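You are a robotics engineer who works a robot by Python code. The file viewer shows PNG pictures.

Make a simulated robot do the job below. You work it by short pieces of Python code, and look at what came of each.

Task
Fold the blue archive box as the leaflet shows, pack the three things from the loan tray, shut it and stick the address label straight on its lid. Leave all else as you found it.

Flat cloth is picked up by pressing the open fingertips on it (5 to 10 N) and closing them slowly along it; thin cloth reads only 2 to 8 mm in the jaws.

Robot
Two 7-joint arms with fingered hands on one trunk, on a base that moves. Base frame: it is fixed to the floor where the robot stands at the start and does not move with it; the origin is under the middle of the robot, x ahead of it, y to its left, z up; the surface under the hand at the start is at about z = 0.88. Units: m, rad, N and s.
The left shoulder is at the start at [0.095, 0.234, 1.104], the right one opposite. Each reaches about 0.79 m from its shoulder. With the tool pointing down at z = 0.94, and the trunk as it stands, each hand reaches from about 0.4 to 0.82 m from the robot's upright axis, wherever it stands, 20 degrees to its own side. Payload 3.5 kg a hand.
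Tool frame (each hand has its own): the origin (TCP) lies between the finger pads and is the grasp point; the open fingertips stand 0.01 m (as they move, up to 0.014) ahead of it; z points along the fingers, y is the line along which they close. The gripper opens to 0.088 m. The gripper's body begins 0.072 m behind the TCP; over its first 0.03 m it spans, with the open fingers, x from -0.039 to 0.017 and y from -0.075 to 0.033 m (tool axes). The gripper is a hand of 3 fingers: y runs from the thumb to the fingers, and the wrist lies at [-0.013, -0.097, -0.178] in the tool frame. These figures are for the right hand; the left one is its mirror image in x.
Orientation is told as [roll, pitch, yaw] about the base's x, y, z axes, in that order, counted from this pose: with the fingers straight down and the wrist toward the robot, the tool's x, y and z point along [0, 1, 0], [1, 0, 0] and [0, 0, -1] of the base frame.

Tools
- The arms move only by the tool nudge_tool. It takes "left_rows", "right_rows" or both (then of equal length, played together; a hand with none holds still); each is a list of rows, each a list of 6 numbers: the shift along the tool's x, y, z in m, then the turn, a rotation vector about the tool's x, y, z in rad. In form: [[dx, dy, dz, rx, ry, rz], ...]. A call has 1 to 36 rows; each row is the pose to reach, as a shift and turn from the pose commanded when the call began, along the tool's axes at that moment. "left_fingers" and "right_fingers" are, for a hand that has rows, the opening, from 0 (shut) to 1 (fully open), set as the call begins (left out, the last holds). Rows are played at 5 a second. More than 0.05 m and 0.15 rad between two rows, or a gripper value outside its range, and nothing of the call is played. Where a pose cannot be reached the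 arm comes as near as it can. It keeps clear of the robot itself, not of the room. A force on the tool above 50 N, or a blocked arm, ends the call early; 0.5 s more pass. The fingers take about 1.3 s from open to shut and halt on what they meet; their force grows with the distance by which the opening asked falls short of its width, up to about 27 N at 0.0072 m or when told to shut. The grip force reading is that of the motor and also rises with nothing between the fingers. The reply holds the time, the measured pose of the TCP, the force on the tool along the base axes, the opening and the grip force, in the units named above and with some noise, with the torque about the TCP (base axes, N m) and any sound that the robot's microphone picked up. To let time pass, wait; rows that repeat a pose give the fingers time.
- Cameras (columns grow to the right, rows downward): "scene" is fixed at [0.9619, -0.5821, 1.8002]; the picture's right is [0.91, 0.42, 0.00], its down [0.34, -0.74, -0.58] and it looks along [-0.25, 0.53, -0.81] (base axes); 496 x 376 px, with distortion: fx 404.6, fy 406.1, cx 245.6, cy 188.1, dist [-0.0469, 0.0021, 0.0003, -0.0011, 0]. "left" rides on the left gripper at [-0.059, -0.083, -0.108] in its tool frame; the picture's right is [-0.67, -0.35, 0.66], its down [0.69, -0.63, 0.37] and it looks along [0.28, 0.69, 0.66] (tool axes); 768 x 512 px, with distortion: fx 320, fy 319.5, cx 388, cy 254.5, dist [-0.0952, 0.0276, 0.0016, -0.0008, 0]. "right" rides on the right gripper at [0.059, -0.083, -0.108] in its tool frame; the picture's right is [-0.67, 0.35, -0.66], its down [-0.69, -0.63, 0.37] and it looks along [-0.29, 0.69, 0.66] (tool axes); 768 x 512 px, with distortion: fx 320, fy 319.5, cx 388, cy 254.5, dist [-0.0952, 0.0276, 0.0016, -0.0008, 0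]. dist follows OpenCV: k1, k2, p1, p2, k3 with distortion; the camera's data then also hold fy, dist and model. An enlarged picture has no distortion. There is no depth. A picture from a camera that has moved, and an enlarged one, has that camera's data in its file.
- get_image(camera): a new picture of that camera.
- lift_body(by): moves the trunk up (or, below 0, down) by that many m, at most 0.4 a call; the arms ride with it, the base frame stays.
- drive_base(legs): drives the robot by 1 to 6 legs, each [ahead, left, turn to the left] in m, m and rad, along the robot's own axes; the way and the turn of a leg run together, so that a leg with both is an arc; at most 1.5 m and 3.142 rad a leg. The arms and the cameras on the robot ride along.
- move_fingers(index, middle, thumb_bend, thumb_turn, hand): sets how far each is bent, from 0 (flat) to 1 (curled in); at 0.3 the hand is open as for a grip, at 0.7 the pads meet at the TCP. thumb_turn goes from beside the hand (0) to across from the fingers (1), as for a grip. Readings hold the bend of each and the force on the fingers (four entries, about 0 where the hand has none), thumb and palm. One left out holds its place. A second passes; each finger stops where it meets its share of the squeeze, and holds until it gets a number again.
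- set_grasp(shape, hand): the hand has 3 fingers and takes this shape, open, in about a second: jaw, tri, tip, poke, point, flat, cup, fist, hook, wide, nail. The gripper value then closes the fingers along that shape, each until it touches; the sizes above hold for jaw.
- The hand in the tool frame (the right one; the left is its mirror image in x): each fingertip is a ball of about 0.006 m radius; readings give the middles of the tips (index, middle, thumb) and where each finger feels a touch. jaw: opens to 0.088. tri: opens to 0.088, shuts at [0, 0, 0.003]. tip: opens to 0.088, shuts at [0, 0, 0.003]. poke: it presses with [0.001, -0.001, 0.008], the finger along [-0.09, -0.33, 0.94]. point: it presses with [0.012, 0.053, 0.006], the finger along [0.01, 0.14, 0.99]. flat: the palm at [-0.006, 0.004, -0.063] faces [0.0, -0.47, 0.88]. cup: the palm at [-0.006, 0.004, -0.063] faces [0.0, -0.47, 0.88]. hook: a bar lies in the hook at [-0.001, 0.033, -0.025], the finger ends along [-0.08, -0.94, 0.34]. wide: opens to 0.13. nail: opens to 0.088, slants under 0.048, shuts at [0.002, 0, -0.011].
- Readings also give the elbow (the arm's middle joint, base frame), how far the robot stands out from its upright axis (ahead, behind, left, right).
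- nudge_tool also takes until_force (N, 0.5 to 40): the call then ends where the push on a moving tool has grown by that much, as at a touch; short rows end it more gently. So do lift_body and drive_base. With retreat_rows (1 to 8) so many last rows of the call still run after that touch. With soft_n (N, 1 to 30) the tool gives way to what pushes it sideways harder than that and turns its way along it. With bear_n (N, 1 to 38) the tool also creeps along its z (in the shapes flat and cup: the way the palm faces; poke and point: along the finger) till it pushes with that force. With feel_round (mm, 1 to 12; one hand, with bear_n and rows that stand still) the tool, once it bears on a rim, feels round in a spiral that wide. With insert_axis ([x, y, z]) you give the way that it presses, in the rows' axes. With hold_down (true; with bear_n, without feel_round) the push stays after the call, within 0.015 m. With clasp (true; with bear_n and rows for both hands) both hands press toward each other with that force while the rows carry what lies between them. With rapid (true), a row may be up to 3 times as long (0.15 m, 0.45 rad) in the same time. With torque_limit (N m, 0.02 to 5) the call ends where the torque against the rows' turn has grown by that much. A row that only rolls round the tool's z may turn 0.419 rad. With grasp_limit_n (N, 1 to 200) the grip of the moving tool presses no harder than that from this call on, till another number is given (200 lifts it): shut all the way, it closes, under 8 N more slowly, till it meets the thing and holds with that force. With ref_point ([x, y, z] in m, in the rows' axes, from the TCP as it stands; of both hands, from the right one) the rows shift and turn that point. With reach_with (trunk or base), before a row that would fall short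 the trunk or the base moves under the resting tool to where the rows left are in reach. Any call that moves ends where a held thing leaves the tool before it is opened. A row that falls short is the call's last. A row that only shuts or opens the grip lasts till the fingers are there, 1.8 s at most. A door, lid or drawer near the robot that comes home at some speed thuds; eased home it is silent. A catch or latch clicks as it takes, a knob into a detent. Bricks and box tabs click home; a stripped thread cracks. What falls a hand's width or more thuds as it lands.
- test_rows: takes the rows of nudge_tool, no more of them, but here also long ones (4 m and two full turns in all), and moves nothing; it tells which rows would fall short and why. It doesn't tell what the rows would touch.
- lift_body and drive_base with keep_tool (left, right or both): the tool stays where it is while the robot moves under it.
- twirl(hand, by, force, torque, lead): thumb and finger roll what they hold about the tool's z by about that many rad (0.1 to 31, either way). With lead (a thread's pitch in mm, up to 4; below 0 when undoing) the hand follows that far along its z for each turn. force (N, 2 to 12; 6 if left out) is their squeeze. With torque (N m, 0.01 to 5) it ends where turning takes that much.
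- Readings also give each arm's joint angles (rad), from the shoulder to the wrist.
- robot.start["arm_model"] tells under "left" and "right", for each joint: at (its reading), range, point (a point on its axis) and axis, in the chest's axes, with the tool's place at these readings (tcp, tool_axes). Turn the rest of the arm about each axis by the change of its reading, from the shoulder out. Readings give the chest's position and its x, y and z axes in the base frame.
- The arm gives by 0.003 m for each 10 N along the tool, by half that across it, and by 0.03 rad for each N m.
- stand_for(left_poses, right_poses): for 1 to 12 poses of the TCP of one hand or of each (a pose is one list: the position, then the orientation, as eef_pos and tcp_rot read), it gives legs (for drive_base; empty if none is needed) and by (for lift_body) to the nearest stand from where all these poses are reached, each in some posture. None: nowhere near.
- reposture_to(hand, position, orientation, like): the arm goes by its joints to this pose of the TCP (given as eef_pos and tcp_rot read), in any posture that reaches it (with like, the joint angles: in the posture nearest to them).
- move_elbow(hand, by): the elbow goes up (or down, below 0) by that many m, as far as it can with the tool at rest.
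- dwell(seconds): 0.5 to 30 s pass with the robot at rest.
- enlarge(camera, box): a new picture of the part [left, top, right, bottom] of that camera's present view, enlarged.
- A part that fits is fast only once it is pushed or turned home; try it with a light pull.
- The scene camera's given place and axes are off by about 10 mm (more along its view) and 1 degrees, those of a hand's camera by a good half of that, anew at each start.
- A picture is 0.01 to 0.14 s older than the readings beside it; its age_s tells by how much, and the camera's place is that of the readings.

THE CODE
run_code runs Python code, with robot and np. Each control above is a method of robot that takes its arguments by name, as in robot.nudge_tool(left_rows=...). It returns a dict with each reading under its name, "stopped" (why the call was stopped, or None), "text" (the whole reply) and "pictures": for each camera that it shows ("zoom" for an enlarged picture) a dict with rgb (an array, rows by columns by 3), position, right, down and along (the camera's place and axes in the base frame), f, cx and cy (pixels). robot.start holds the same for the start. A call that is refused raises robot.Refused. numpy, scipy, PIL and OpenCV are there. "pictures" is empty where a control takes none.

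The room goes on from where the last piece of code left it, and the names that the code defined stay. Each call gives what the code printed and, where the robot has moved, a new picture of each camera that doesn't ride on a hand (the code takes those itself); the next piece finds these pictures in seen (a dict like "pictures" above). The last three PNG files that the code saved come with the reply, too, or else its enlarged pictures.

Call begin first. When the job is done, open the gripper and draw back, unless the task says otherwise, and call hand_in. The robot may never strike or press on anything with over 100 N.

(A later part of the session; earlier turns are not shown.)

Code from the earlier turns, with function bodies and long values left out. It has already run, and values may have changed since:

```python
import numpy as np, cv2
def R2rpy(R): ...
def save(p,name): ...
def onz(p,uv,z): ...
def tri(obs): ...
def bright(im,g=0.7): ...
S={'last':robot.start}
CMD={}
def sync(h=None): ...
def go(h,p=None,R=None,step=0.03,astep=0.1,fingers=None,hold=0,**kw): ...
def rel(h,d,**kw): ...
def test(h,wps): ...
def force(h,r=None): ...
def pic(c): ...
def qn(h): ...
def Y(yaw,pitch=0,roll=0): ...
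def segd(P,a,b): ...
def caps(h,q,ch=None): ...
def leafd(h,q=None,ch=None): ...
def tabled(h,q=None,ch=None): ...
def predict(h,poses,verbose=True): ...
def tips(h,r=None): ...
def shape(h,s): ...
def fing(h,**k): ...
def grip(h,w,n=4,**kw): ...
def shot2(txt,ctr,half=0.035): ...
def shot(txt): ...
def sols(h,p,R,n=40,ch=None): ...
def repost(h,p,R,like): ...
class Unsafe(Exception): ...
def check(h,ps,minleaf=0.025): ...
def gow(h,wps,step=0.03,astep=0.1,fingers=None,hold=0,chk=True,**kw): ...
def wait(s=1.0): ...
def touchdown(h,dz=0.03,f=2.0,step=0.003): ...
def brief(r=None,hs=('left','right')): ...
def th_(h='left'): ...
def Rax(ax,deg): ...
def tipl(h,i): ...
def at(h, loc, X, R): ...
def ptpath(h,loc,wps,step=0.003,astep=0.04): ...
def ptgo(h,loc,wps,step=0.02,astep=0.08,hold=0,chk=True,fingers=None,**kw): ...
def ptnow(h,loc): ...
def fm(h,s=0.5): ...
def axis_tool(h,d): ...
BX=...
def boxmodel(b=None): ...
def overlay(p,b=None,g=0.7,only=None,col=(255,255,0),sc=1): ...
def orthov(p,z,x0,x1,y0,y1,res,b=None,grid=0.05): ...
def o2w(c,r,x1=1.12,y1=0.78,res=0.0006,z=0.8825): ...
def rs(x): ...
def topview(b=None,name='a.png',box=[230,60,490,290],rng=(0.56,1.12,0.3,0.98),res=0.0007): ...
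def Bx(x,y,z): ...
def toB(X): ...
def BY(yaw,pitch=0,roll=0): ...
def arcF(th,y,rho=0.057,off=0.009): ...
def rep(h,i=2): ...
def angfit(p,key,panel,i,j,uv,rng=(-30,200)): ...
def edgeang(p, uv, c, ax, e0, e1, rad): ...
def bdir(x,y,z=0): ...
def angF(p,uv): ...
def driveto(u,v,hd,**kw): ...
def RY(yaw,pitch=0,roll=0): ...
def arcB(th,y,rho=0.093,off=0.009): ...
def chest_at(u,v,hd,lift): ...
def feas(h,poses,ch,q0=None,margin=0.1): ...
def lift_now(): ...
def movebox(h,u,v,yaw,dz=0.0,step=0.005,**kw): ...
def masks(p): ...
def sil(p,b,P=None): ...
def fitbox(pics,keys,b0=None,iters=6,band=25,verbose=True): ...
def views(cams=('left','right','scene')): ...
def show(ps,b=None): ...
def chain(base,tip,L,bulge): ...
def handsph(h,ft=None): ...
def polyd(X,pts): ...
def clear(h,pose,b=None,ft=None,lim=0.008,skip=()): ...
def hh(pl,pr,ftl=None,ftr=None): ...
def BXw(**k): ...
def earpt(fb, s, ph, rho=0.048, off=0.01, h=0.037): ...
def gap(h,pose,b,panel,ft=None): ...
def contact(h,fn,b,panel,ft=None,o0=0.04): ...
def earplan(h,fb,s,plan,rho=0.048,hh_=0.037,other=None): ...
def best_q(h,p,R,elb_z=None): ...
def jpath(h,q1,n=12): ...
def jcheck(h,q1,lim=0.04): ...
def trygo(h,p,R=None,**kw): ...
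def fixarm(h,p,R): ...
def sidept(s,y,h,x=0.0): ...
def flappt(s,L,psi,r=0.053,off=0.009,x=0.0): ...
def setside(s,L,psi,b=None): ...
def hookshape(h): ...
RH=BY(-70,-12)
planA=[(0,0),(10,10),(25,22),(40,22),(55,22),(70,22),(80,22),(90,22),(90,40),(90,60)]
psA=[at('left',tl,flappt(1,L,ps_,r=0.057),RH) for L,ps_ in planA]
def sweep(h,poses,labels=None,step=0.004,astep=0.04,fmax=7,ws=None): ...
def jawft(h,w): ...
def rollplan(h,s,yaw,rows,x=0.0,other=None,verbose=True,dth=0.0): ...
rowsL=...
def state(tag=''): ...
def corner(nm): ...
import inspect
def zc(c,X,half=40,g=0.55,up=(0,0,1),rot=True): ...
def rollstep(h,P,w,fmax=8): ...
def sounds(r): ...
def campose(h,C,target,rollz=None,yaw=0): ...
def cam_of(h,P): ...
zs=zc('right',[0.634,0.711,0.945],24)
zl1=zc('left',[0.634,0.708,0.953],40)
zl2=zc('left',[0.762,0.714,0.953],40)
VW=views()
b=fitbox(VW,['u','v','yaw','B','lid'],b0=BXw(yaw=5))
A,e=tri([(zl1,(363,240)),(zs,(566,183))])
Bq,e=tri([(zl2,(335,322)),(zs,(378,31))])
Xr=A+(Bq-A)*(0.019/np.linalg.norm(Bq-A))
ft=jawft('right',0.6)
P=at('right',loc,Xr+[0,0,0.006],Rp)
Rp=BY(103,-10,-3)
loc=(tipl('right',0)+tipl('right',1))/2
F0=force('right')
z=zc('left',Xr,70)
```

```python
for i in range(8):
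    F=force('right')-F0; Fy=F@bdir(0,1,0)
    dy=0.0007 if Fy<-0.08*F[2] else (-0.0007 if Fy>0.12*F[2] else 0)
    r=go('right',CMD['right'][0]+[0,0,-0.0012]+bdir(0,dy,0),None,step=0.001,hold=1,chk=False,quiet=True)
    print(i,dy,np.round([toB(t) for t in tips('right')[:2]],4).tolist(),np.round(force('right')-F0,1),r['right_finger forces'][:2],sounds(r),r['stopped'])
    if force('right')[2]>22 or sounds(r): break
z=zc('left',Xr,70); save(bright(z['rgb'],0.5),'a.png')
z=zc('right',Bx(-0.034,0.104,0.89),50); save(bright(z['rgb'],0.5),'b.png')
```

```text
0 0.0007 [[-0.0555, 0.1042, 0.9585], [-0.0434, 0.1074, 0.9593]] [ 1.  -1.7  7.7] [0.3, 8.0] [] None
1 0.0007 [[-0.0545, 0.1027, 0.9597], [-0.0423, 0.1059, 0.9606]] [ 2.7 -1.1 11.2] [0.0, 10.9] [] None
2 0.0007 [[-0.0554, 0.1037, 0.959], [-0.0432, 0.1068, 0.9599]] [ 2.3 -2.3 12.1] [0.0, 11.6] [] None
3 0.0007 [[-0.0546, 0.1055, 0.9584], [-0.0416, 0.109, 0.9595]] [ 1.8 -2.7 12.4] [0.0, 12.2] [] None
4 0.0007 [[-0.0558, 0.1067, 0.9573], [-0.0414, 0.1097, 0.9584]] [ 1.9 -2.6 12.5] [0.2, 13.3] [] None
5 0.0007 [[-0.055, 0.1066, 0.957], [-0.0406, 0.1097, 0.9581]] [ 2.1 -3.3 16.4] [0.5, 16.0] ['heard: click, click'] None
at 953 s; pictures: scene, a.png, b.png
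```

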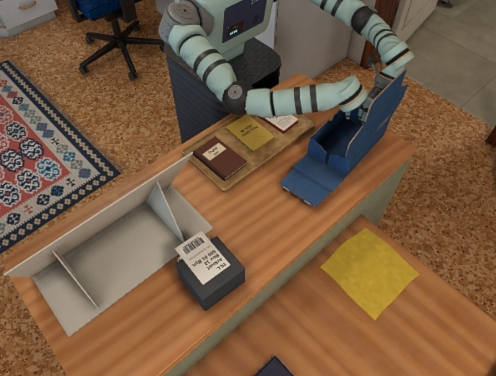

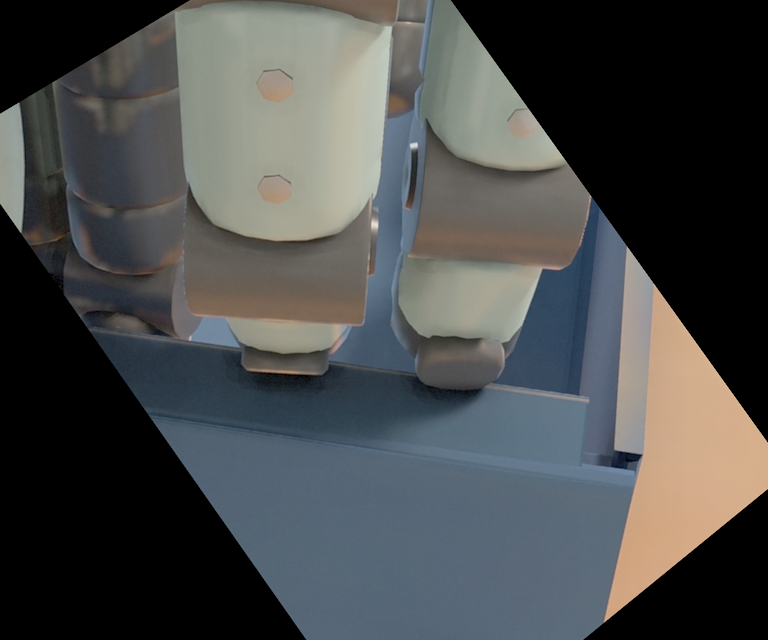

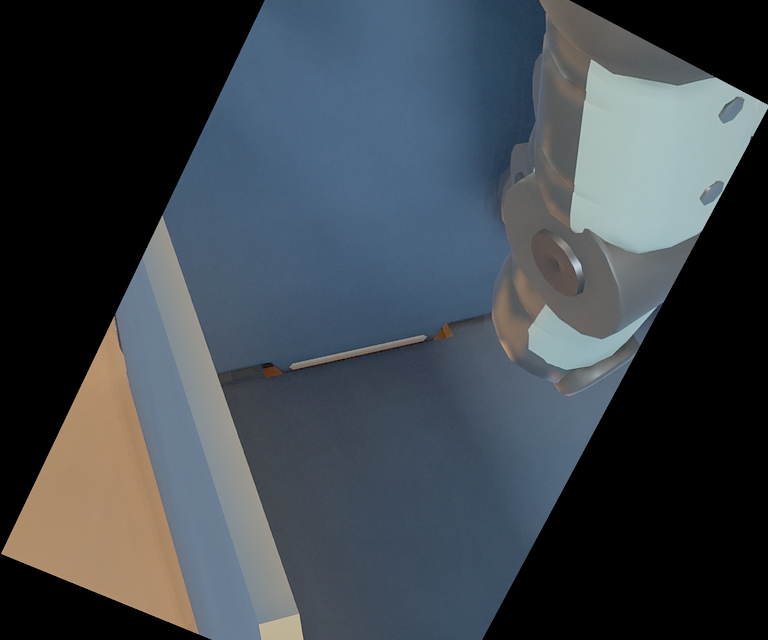

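```python
r=go('right',CMD['right'][0]+[0,0,-0.001],None,step=0.001,hold=1,chk=False); print(sounds(r))
rel('right',[0,0,0.018],step=0.003,quiet=True,chk=False)
gow('right',[(CMD['right'][0]+[0,-0.06,0.03],BY(90,-10,-3)),(Bx(-0.01,-0.08,1.02),BY(80,-10,0))],step=0.015,quiet=True)
r=grip('left',0.45,n=8); print(sounds(r))
save(bright(zc('right',Bx(0.0,0.1,0.915),60)['rgb'],0.5),'a.png'); save(bright(zc('left',Bx(0.064,0.112,0.95),45)['rgb'],0.5),'b.png')
VW=views(); b=fitbox(VW,['u','v','yaw','lid']); save(overlay(VW[2],b,sc=1.5),'c.png')
```

```text
r p [0.6625 0.6751 0.9543] rpy [ -3.6 -11.3 109.5] F [ 1.8 -3.4 17.2] w 0.0548 ff [3.1, 13.6, 0.1, 0.0]  touch [[0.6477, 0.7096, 0.9516], [0.6598, 0.711, 0.9523], None]
[]
  l p [0.6937 0.7133 0.9112] rpy [ -0.1   6.  -82. ] F [-0.9 -0.1 -0.7] w 0.0382 ff [0.1, 0.1, 0.0, 0.0] 
[]
{'u': 0.7147, 'v': 0.6049, 'yaw': 6.6, 'lid': 4.1}
at 962 s; pictures: scene, a.png, b.png, c.png
```

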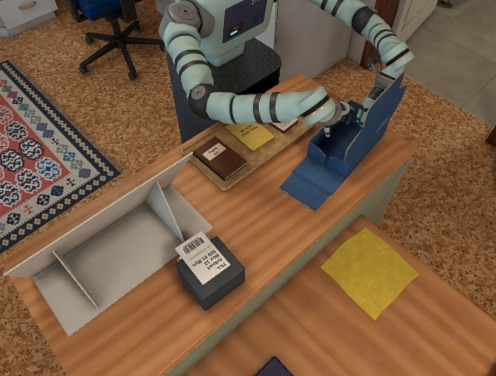

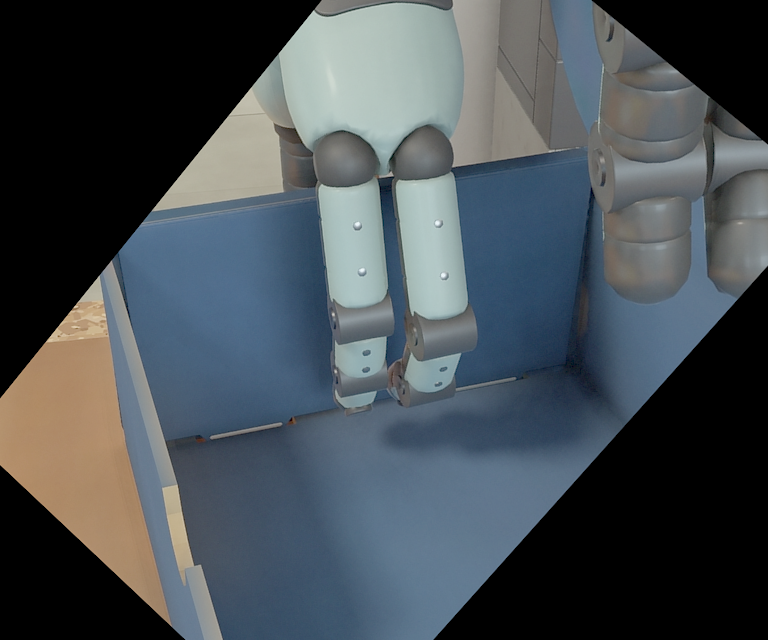

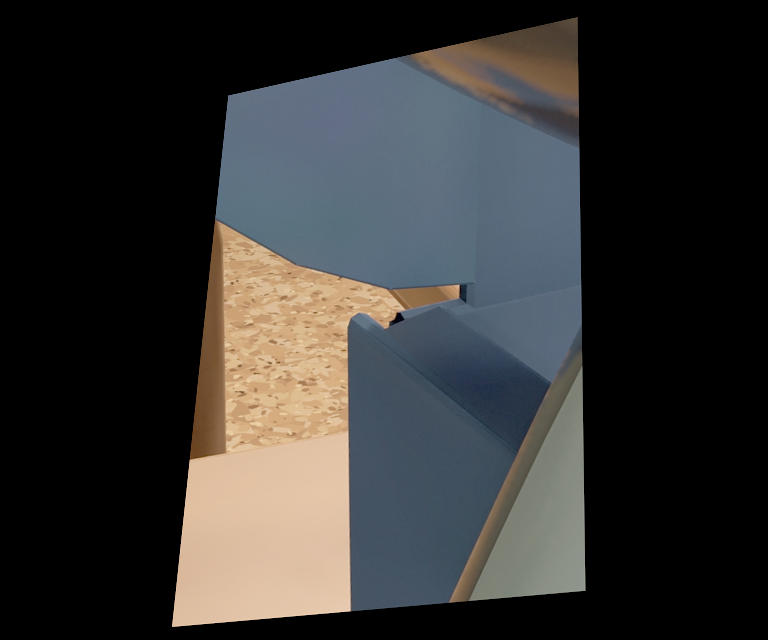

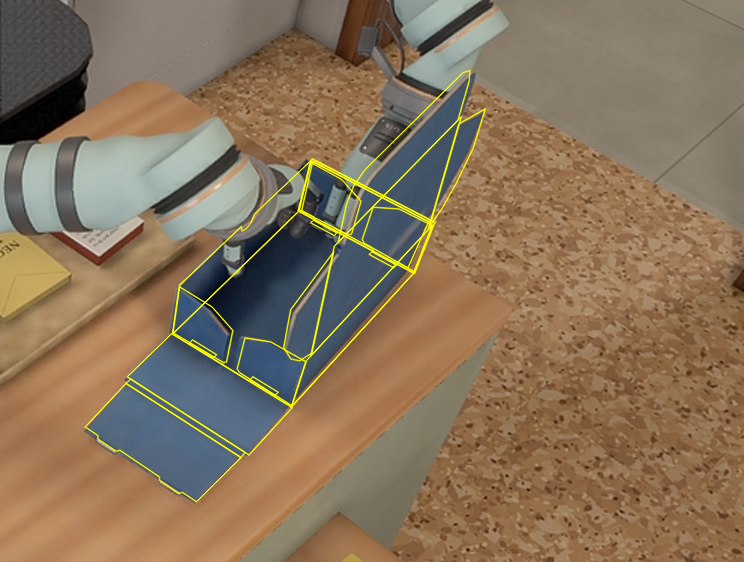

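```python
BX.update(u=b['u'],v=b['v'],yaw=b['yaw'],lid=b['lid'],L1=88,L2=92,eBL=90)
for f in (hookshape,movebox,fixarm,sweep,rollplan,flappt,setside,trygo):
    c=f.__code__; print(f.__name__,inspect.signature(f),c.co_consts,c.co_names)
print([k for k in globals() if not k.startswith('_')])
```

```text
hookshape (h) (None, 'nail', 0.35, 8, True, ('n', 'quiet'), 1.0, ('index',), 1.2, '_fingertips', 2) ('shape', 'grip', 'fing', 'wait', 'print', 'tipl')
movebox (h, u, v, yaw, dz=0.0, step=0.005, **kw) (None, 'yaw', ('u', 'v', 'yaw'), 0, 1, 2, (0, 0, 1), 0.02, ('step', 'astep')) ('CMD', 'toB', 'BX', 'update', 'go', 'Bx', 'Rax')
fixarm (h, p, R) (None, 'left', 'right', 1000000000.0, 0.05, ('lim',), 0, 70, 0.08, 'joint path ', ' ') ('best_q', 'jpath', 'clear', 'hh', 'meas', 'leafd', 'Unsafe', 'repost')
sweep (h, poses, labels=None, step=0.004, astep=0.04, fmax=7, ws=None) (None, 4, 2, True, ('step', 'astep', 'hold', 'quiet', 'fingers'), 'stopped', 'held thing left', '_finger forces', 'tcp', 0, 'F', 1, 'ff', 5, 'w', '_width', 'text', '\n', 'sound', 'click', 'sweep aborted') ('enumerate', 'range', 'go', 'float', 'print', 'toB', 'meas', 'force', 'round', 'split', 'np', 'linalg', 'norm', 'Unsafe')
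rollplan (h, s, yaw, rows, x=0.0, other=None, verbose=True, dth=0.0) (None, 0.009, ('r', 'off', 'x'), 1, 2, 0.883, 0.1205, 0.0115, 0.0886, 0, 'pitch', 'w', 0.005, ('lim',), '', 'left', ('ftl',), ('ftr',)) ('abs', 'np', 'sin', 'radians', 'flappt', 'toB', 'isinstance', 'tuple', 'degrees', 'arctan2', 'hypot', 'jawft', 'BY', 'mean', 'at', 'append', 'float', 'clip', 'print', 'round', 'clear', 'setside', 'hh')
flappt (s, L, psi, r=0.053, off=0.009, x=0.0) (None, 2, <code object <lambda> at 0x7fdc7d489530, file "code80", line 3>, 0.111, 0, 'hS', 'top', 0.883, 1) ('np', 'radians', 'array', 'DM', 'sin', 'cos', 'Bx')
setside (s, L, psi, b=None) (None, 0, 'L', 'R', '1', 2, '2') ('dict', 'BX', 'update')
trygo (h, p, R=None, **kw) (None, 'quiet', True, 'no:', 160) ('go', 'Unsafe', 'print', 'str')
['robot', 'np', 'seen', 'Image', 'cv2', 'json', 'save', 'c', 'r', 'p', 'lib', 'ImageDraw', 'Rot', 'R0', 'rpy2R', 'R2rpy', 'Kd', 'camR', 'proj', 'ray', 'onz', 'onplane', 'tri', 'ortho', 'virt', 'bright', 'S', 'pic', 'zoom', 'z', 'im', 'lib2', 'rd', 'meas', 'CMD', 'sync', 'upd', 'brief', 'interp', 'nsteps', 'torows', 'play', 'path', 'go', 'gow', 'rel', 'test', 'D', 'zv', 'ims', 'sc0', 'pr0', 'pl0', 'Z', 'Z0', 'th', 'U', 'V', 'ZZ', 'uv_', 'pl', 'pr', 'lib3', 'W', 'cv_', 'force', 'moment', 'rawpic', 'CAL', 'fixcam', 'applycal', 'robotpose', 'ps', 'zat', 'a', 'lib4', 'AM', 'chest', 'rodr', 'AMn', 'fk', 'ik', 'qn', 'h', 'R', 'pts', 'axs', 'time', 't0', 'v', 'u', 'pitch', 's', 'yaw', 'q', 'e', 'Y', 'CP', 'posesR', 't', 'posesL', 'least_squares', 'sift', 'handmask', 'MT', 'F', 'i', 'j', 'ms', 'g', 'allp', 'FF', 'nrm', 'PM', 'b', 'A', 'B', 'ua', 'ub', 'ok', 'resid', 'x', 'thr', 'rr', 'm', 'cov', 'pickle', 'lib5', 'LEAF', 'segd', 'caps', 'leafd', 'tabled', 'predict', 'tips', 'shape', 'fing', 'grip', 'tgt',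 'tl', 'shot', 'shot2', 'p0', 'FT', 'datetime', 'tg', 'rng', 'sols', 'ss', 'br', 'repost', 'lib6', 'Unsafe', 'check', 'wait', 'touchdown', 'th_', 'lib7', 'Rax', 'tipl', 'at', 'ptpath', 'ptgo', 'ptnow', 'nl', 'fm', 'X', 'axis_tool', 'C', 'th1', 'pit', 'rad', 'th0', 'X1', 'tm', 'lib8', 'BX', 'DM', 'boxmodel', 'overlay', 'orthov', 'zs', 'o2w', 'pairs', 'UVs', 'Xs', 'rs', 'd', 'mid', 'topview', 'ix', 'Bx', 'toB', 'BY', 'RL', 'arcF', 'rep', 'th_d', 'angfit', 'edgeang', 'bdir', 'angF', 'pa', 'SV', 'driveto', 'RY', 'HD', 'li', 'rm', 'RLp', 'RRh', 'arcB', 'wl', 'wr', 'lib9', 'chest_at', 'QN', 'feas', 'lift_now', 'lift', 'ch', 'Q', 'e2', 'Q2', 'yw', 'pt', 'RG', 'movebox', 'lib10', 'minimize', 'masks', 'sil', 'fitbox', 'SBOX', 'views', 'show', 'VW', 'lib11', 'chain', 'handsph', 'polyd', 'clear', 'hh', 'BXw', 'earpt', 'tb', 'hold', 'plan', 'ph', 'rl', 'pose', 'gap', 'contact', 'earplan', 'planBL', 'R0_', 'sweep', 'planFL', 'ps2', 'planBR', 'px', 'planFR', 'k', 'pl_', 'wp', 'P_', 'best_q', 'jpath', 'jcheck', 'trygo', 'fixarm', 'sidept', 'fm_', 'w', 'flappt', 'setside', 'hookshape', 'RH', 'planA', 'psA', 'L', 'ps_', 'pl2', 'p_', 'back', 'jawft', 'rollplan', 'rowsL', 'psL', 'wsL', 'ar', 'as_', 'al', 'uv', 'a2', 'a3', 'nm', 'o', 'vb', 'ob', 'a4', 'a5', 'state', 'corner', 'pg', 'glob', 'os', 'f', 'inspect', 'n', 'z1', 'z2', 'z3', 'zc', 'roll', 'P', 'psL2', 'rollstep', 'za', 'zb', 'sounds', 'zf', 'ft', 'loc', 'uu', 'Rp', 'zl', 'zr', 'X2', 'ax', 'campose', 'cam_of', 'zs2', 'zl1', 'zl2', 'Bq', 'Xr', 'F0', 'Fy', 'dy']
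at 962 s; pictures: none, as the robot has not moved
```

```python
print(planA); print(np.round(np.degrees(R2rpy(RH)),1))
for p,R in psA: print(np.round(p,4),np.round(np.degrees(R2rpy(R)),1))
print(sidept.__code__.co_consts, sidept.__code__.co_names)
BX0=dict(BX)
for (u,v,yw) in ((0.71,0.605,0),(0.71,0.64,0),(0.72,0.64,-8)):
    BX.update(u=u,v=v,yaw=yw)
    for hy in (82,72):
        ps,ws=rollplan('right',-1,hy,rowsL,verbose=False)
        print(u,v,yw,hy,test('right',ps)[:22].strip(),[predict('right',[P],verbose=False)[0] for P in ps[:5]])
BX.update(BX0)
```

```text
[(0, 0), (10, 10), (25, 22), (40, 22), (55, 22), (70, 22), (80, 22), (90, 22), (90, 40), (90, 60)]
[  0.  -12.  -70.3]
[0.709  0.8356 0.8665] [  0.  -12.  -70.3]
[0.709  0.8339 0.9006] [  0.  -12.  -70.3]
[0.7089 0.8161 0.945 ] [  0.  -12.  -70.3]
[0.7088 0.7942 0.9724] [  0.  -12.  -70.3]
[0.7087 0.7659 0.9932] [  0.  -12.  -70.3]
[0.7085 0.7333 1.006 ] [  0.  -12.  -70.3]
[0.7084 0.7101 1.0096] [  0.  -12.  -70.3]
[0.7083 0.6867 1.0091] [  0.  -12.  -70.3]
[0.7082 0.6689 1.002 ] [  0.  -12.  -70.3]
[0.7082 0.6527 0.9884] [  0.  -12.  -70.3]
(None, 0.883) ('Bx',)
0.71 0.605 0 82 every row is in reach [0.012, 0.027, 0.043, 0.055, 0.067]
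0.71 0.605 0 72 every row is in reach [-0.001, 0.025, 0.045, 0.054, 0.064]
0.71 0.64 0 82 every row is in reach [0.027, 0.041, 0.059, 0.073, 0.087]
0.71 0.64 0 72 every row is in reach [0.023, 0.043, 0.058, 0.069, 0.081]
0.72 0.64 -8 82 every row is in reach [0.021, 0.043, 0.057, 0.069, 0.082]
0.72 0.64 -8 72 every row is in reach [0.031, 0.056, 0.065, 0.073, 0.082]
at 962 s; pictures: scene
```

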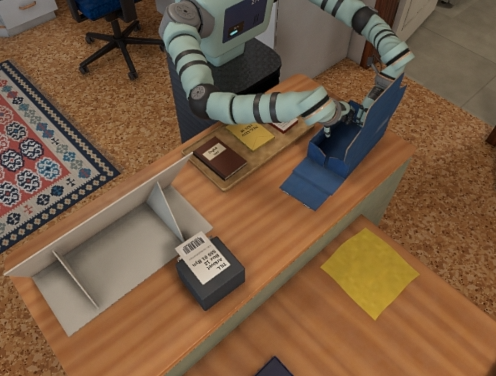

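```python
rel('right',[-0.02,-0.03,0.05],step=0.015,quiet=True)
sync('left')
P=(Bx(-0.005,0.1095,0.925),BY(-89,3,0))
go('left',P[0],P[1],step=0.004,quiet=True)
r=grip('left',0.0,n=6,grasp_limit_n=16)
r=movebox('left',0.712,0.68,0.0)
VW=views(); b=fitbox(VW,['u','v','yaw','lid']); show(VW,b)
```

```text
l p [0.6978 0.7131 0.9253] rpy [ -0.2   3.1 -82.5] F [-1.1  0.1 -0.1] w 0.0029 ff [9.8, 6.3, 16.0, 0.1]  touch [[0.6932, 0.7116, 0.9234], [0.707, 0.7095, 0.9209], [0.6979, 0.7204, 0.9232]]
  l p [0.707  0.7908 0.9245] rpy [ -0.3   2.9 -89. ] F [ 0.3 -0.2 -0.1] w 0.0039 ff [11.6, 4.5, 16.1, 0.1]  touch [[0.7018, 0.7875, 0.9206], [0.7156, 0.7876, 0.9216], [0.705, 0.7974, 0.9223]]
{'u': 0.717, 'v': 0.6819, 'yaw': 3.5, 'lid': 3.5}
at 970 s; pictures: scene, a.png, b.png, c.png
```

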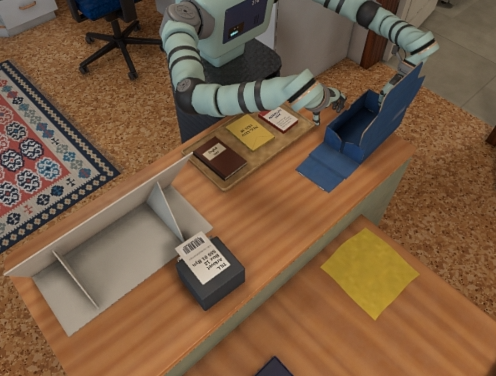

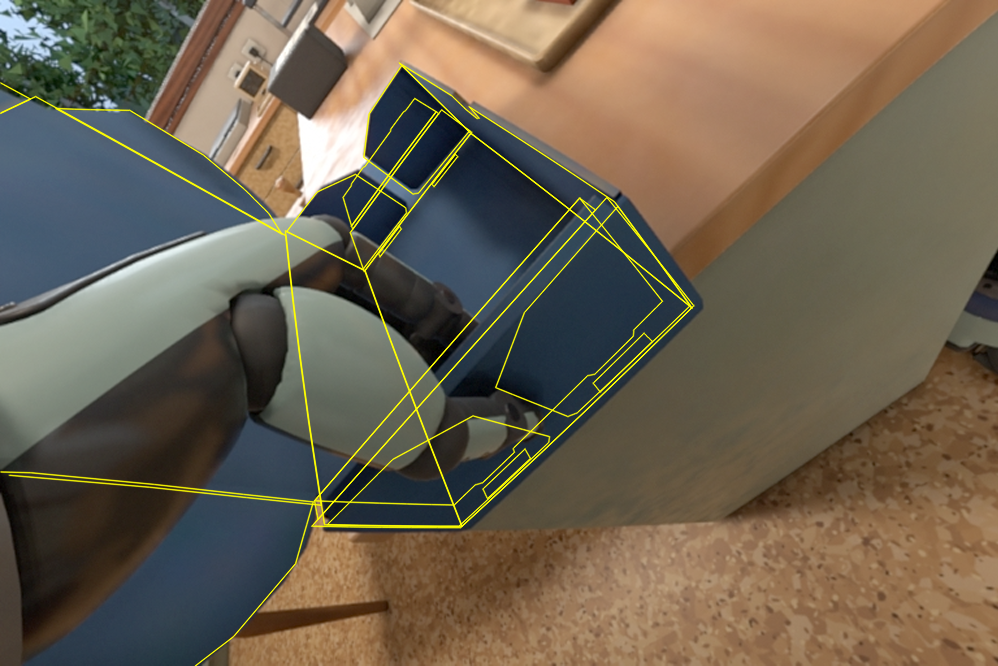

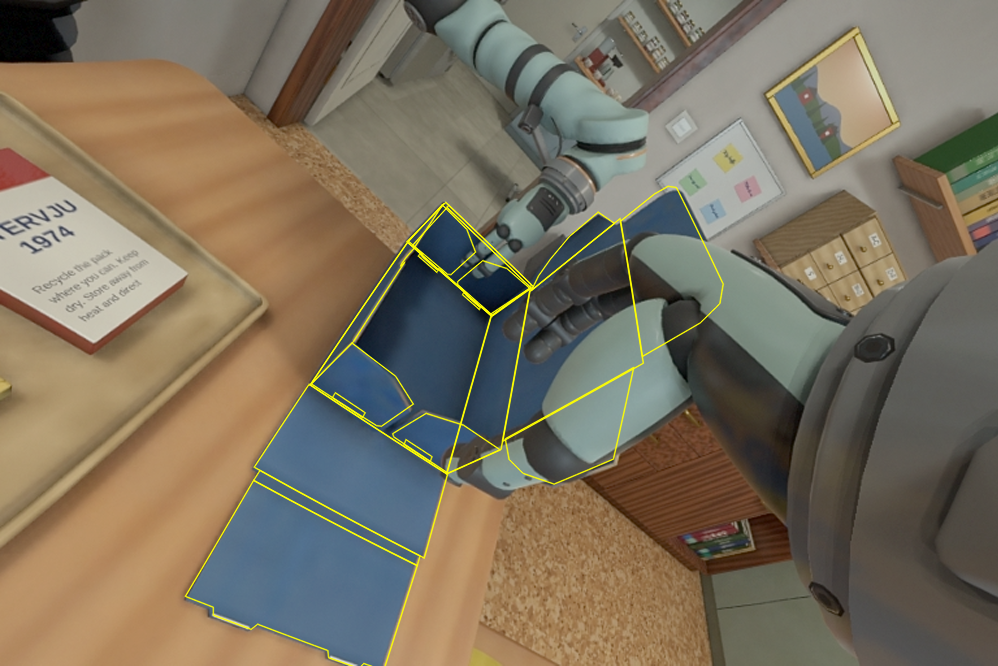

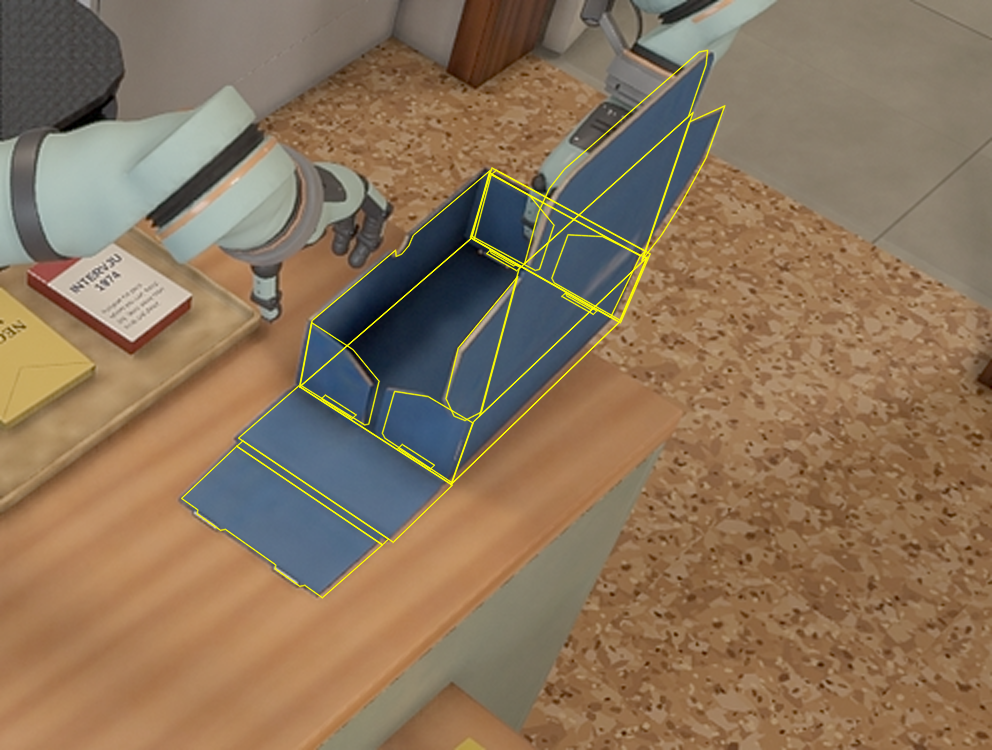

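```python
BX.update(u=b['u'],v=b['v'],yaw=b['yaw'],lid=b['lid'])
print('edge',np.round(onz(VW[0],np.array([[672,245],[800,110],[900,10]])/1.3,0.88),4), np.round(onz(VW[1],np.array([[300,165],[380,245]])/1.3,0.88),4))
go('right',[0.68,0.40,1.05],BY(72,-12,0),step=0.02,quiet=True)
hookshape('right')
print(S['last']['right_fingertips'],S['last']['right_bend'])
hk=tipl('right',2)
RHr=BY(72,-12,0)
C,rr_,nm=handsph('right'); Zs=(C@RHr.T)[:,2]-rr_; print('lowest rel tcp',Zs.min(),nm[Zs.argmin()],'tip rel',np.round(RHr@hk,4))
for (L_,psi),P in zip(planA,psA): pass
print([np.round(P[0]+P[1]@(hk*[-1,1,1]),4) for P in psA[:3]])
ps,ws=rollplan('right',-1,80,rowsL,verbose=False)
print(test('right',ps)[:22].strip(),[predict('right',[P],verbose=False)[0] for P in ps[:5]])
save(bright(pic('right')['rgb'],0.6),'a.png')
```

```text
edge [[0.6301 0.7603 0.88  ]
 [0.5605 0.7556 0.88  ]
 [0.5157 0.7538 0.88  ]] [[0.513  0.7621 0.88  ]
 [0.6244 0.7539 0.88  ]]
[[0.0039, -0.0091, -0.0435], [-0.0089, -0.0027, -0.0406], [0.0013, -0.0226, -0.0113]]
[[0.0039, -0.0091, -0.0435], [-0.0089, -0.0027, -0.0406], [0.0013, -0.0226, -0.0113]] [0.97, 0.93, 0.47, 1.0]
lowest rel tcp 0.00035426367581063625 th2 tip rel [-0.0074 -0.0234  0.0064]
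[array([0.6995, 0.8581, 0.8729]), array([0.6995, 0.8565, 0.907 ]), array([0.6994, 0.8386, 0.9513])]
every row is in reach [0.051, 0.065, 0.086, 0.102, 0.115]
at 978 s; pictures: scene, a.png
```

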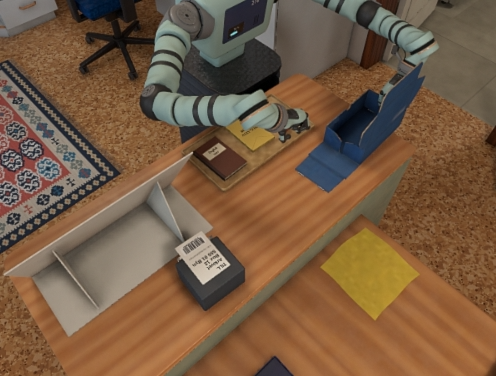

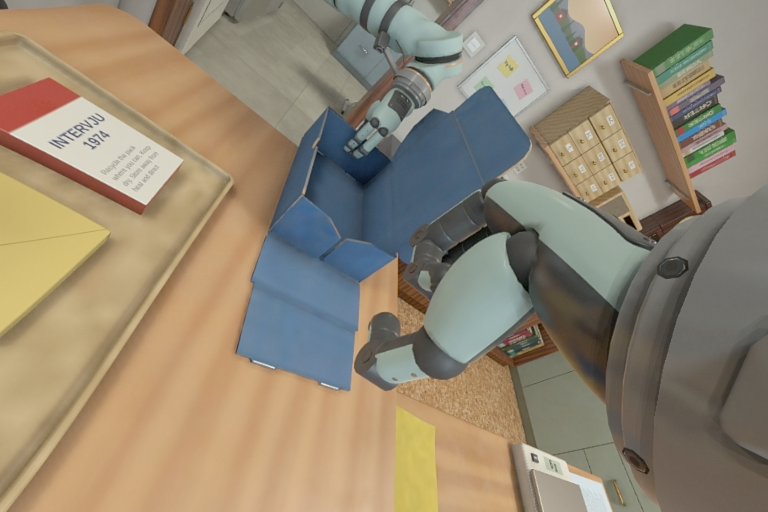

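```python
Ptilt0=CMD['left']
piv=np.array([0.71,0.753,0.88]); Rt=Rax([1,0,0],-6.0)
go('left',piv+Rt@(Ptilt0[0]-piv)+[0,0,-0.001],Rt@Ptilt0[1],step=0.001,astep=0.015,hold=2)
Xh=Bx(0.0,-0.253-0.02,0.93)
ptgo('right',hk,[(Xh,RHr)],step=0.015)
VW=views()
b=fitbox(VW,['u','v','z','yaw','roll','R'],b0=BXw(roll=-6,z=0.890)); show(VW,b)
```

```text
l p [0.7087 0.7934 0.9211] rpy [ -0.2  -2.9 -88.7] F [-1.   1.2  2.9] w 0.0021 ff [10.6, 4.9, 16.1, 0.0]  touch [[0.7025, 0.7902, 0.9177], [0.7162, 0.7914, 0.9179], [0.7096, 0.7999, 0.9188]]
  r p [0.7379 0.4345 0.9228] rpy [  0.2 -12.3  75.3] F [ 0.  -0.5  0.6] w 0.0254 ff [0.0, 0.1, 0.1, 0.1] 
{'u': 0.7156, 'v': 0.6796, 'z': 0.8894, 'yaw': 2.6, 'roll': -6.5, 'R': 2.2}
at 982 s; pictures: scene, a.png, b.png, c.png
```

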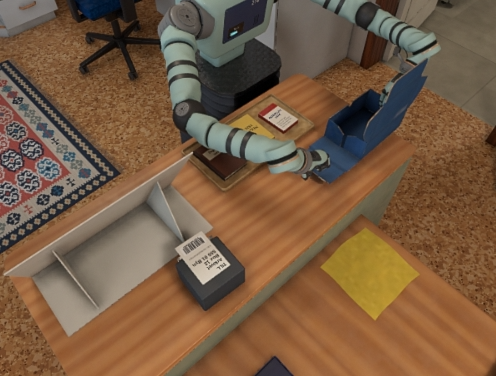

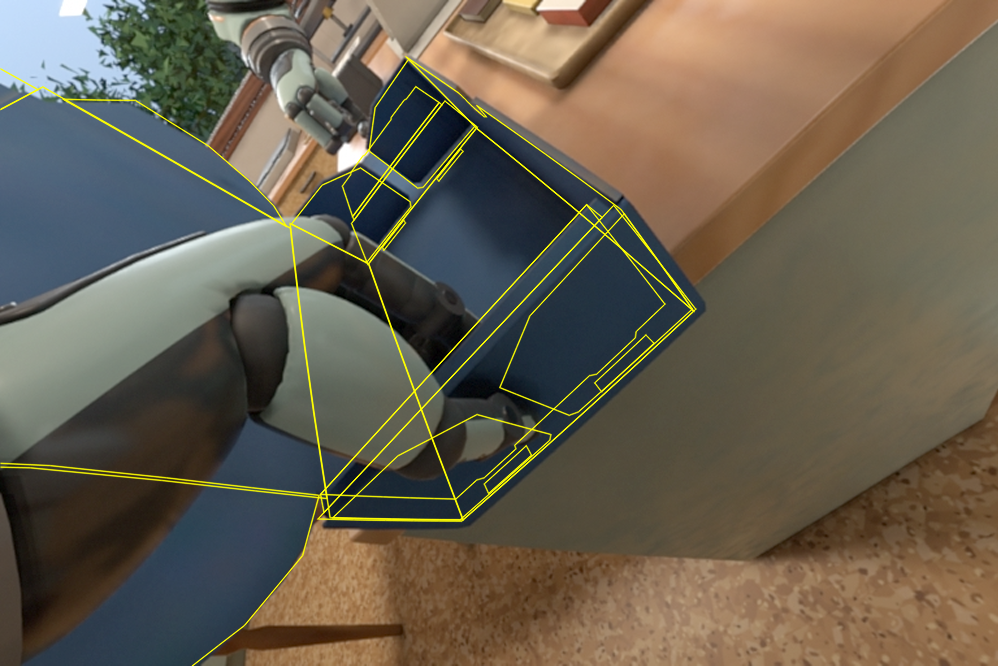

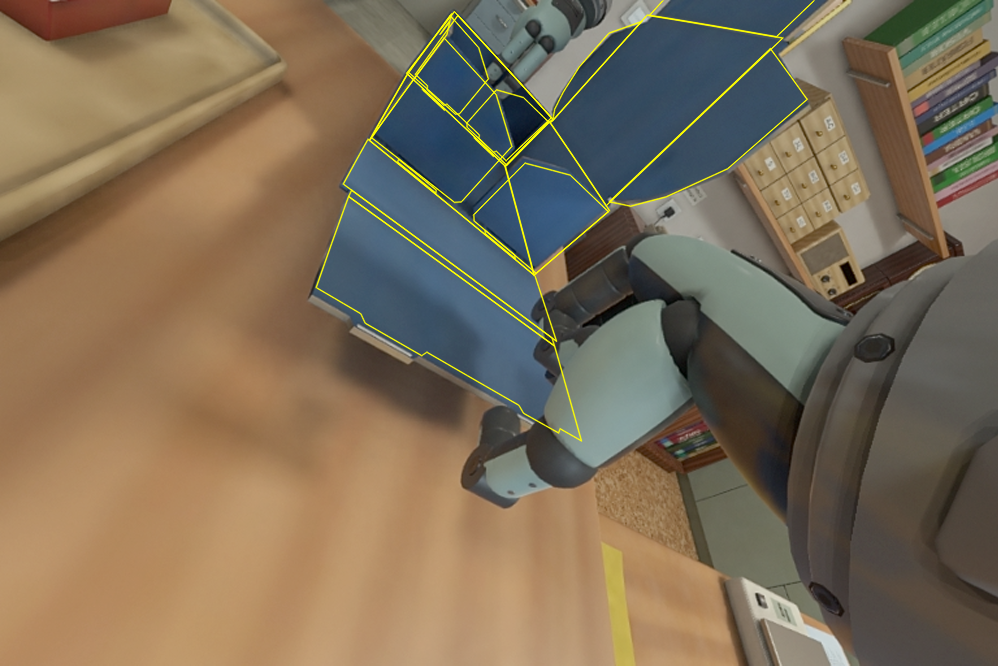

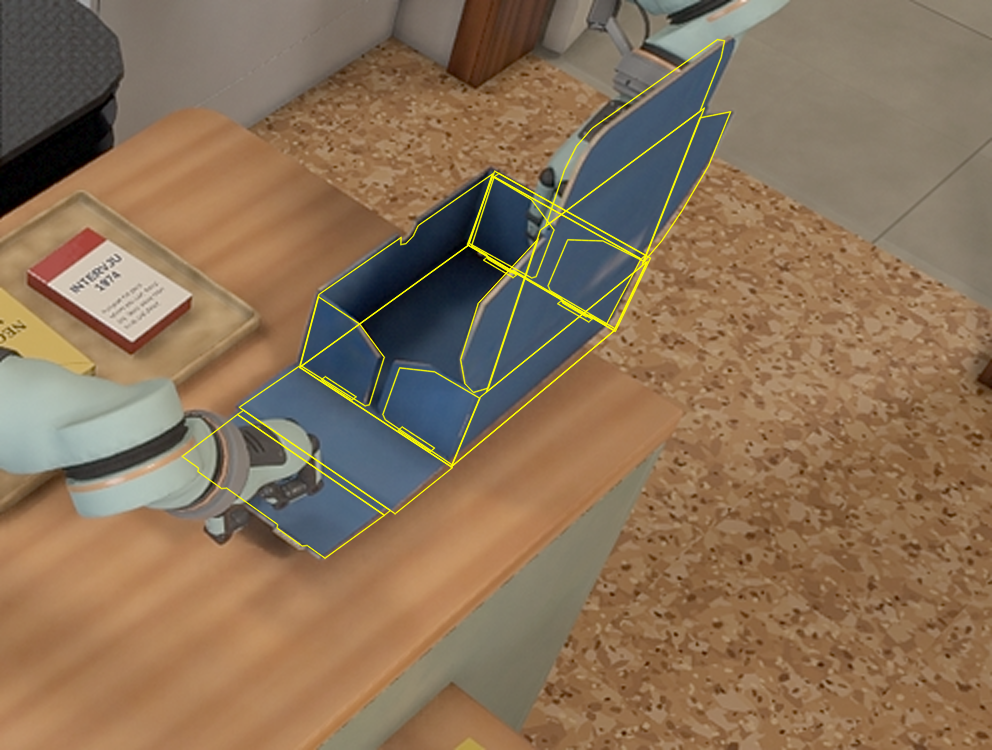

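```python
bt=b
PP=boxmodel(bt)['R2']; E=(PP[5]+PP[6])/2; print('edge mid top',np.round(E,4))
yd=np.array([-np.sin(np.radians(bt['yaw'])),np.cos(np.radians(bt['yaw'])),0])
sync('right')
ptgo('right',hk,[(E-0.018*yd+[0,0,-0.018],RHr),(E+0.007*yd+[0,0,-0.018],RHr)],step=0.005,until_force=4)
z=zc('right',E,60); save(bright(z['rgb'],0.6),'a.png')
ptgo('right',hk,[(E+0.007*yd+[0,0,-0.0095],RHr)],step=0.003,hold=1)
z=zc('right',E,60); save(bright(z['rgb'],0.6),'b.png')
print(np.round(tips('right')[2],4))
```

```text
edge mid top [0.7271 0.4292 0.9234]
  r p [0.7349 0.4584 0.8983] rpy [ -0.2 -11.9  75.2] F [ 0.5  0.3 -0.3] w 0.0254 ff [0.0, 0.0, 0.0, 0.1] 
  r p [0.7349 0.4581 0.9064] rpy [ -0.1 -11.9  75.2] F [-0.6 -0.4 -0.3] w 0.0254 ff [0.0, 0.1, 0.0, 0.0] 
[0.7274 0.4348 0.9128]
at 986 s; pictures: scene, a.png, b.png
```

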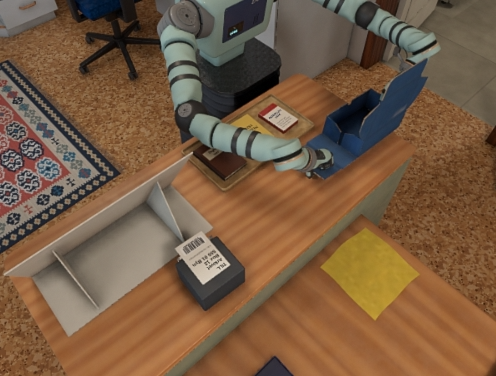

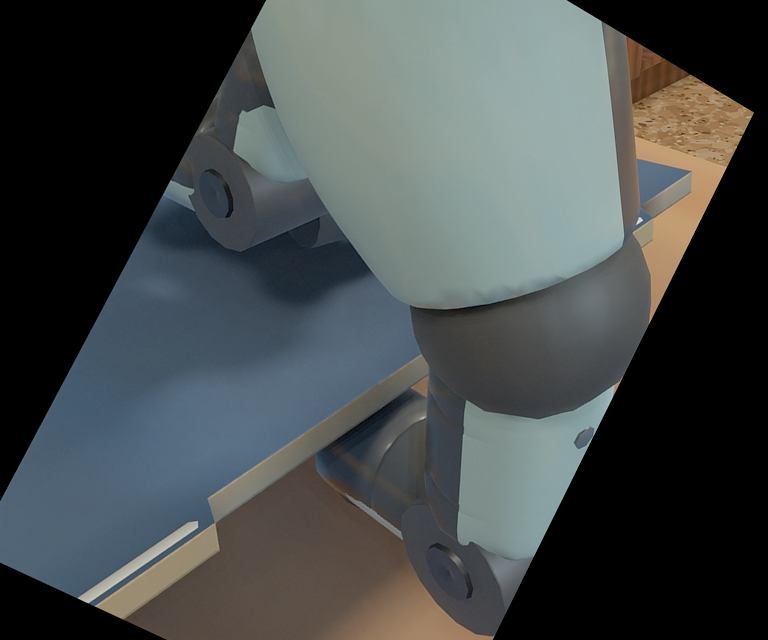

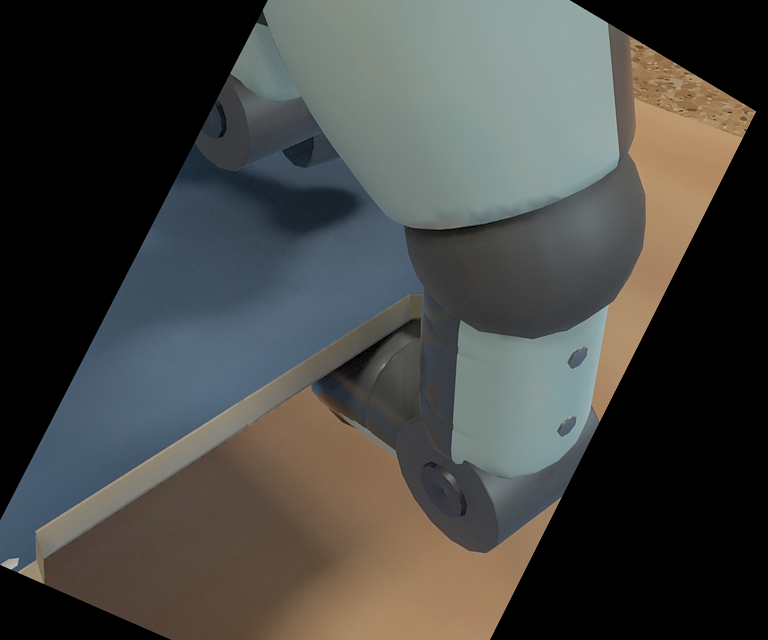

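```python
VW=views()
bt=fitbox(VW,['u','v','z','yaw','roll','R'],b0=dict(bt,yaw=0.3)); show(VW,bt)
PP=boxmodel(bt)['R2']; E=(PP[5]+PP[6])/2; print('edge mid top',np.round(E,4))
z=zc('right',E,60)
```

```text
{'u': 0.7104, 'v': 0.682, 'z': 0.8911, 'yaw': -0.2, 'roll': -6.6, 'R': 2.2}
edge mid top [0.7094 0.4315 0.9256]
at 986 s; pictures: a.png, b.png, c.png
```

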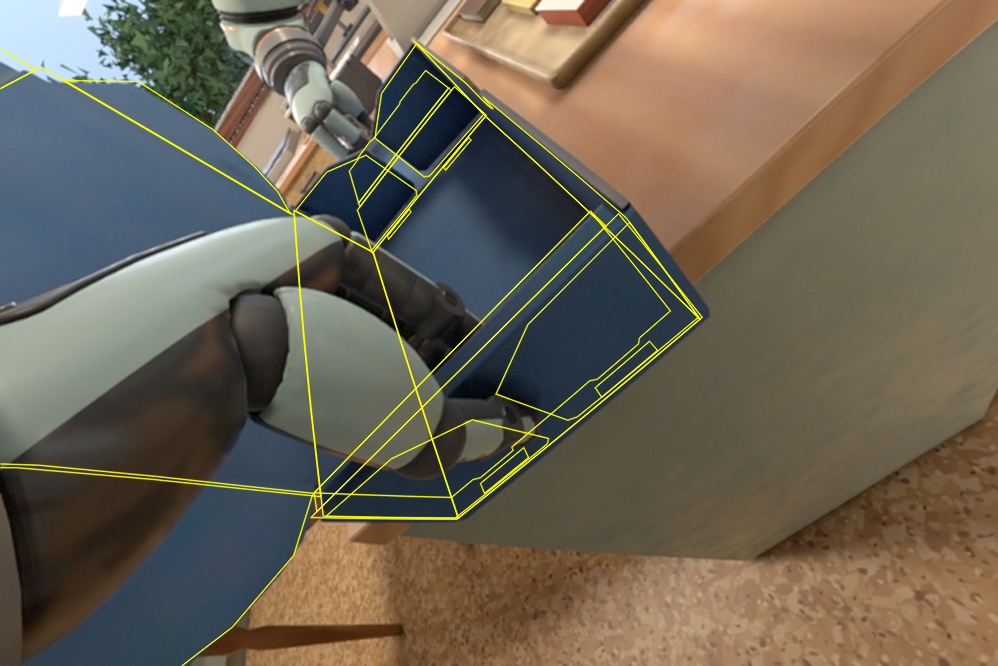

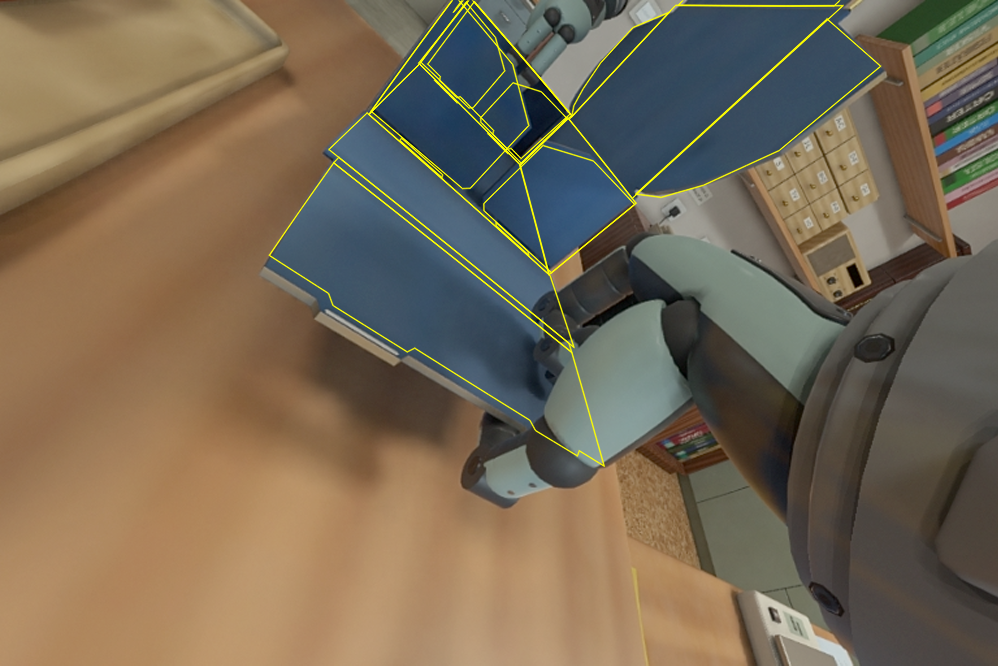

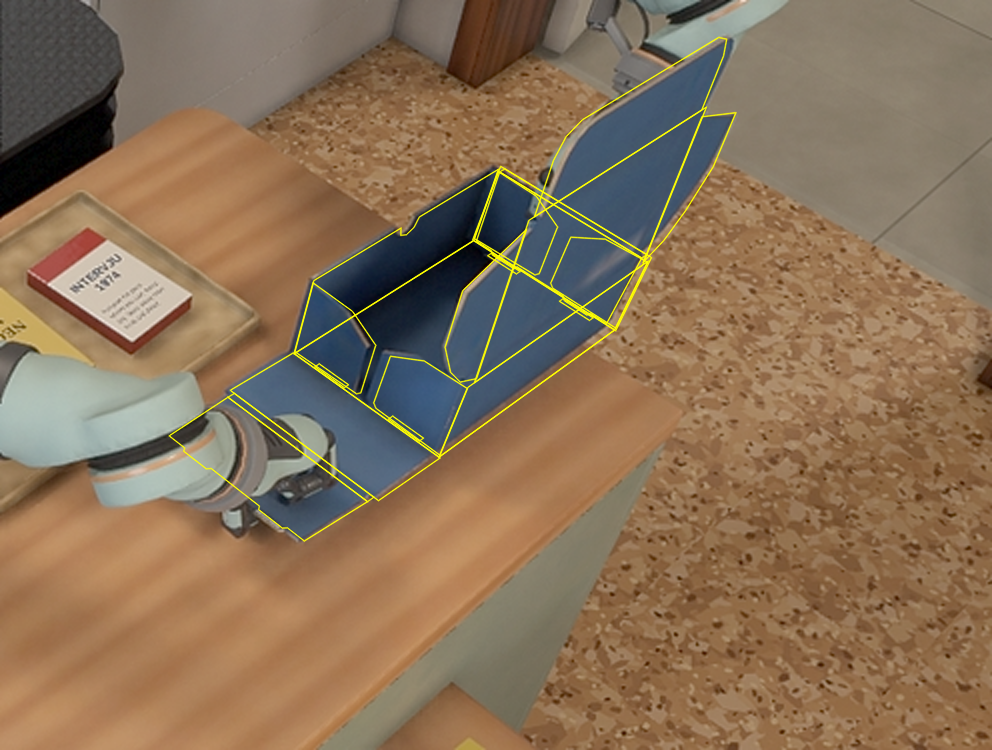

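```python
RHr=BY(72,-12,0)
ptgo('right',hk,[([0.727,0.435,0.909],RHr),([0.711,0.436,0.909],RHr),([0.711,0.4395,0.910],RHr),([0.711,0.4395,0.915],RHr)],step=0.004,hold=1)
z=zc('right',E,60); save(bright(z['rgb'],0.6),'a.png')
go('left',Ptilt0[0]+[0,0,0.0005],Ptilt0[1],step=0.001,astep=0.015,hold=2)
z=zc('right',E,60); save(bright(z['rgb'],0.6),'b.png'); brief()
VW=views(); b=fitbox(VW,['u','v','z','yaw','roll','R','R1'],b0=dict(bt,roll=-1,z=0.884,R=10,R1=8)); save(overlay(VW[2],b,sc=1.5),'c.png')
```

```text
r p [0.72   0.4599 0.9071] rpy [ -0.1 -12.   75.2] F [ 0.2  0.1 -0.7] w 0.0254 ff [0.1, 0.0, 0.0, 0.0] 
  l p [0.7068 0.789  0.9251] rpy [ -0.1   2.9 -89.1] F [-0.2  1.3  0.6] w 0.0029 ff [9.5, 5.9, 15.5, 0.1]  touch [[0.7002, 0.787, 0.9214], [0.7168, 0.7848, 0.9212], [0.7065, 0.7957, 0.9233]]
  l p [0.7068 0.789  0.9251] rpy [ -0.1   2.9 -89.1] F [-0.2  1.3  0.6] w 0.0029 ff [9.5, 5.9, 15.5, 0.1]  touch [[0.7002, 0.787, 0.9214], [0.7168, 0.7848, 0.9212], [0.7065, 0.7957, 0.9233]]
  r p [0.7203 0.4597 0.9069] rpy [ -0.1 -12.   75.2] F [-0.4  0.  -0.9] w 0.0254 ff [0.0, 0.0, 0.0, 0.0] 
{'u': 0.6981, 'v': 0.6802, 'z': 0.88, 'yaw': -6.9, 'roll': -0.3, 'R': -0.2, 'R1': 8.1}
at 991 s; pictures: scene, a.png, b.png, c.png
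```

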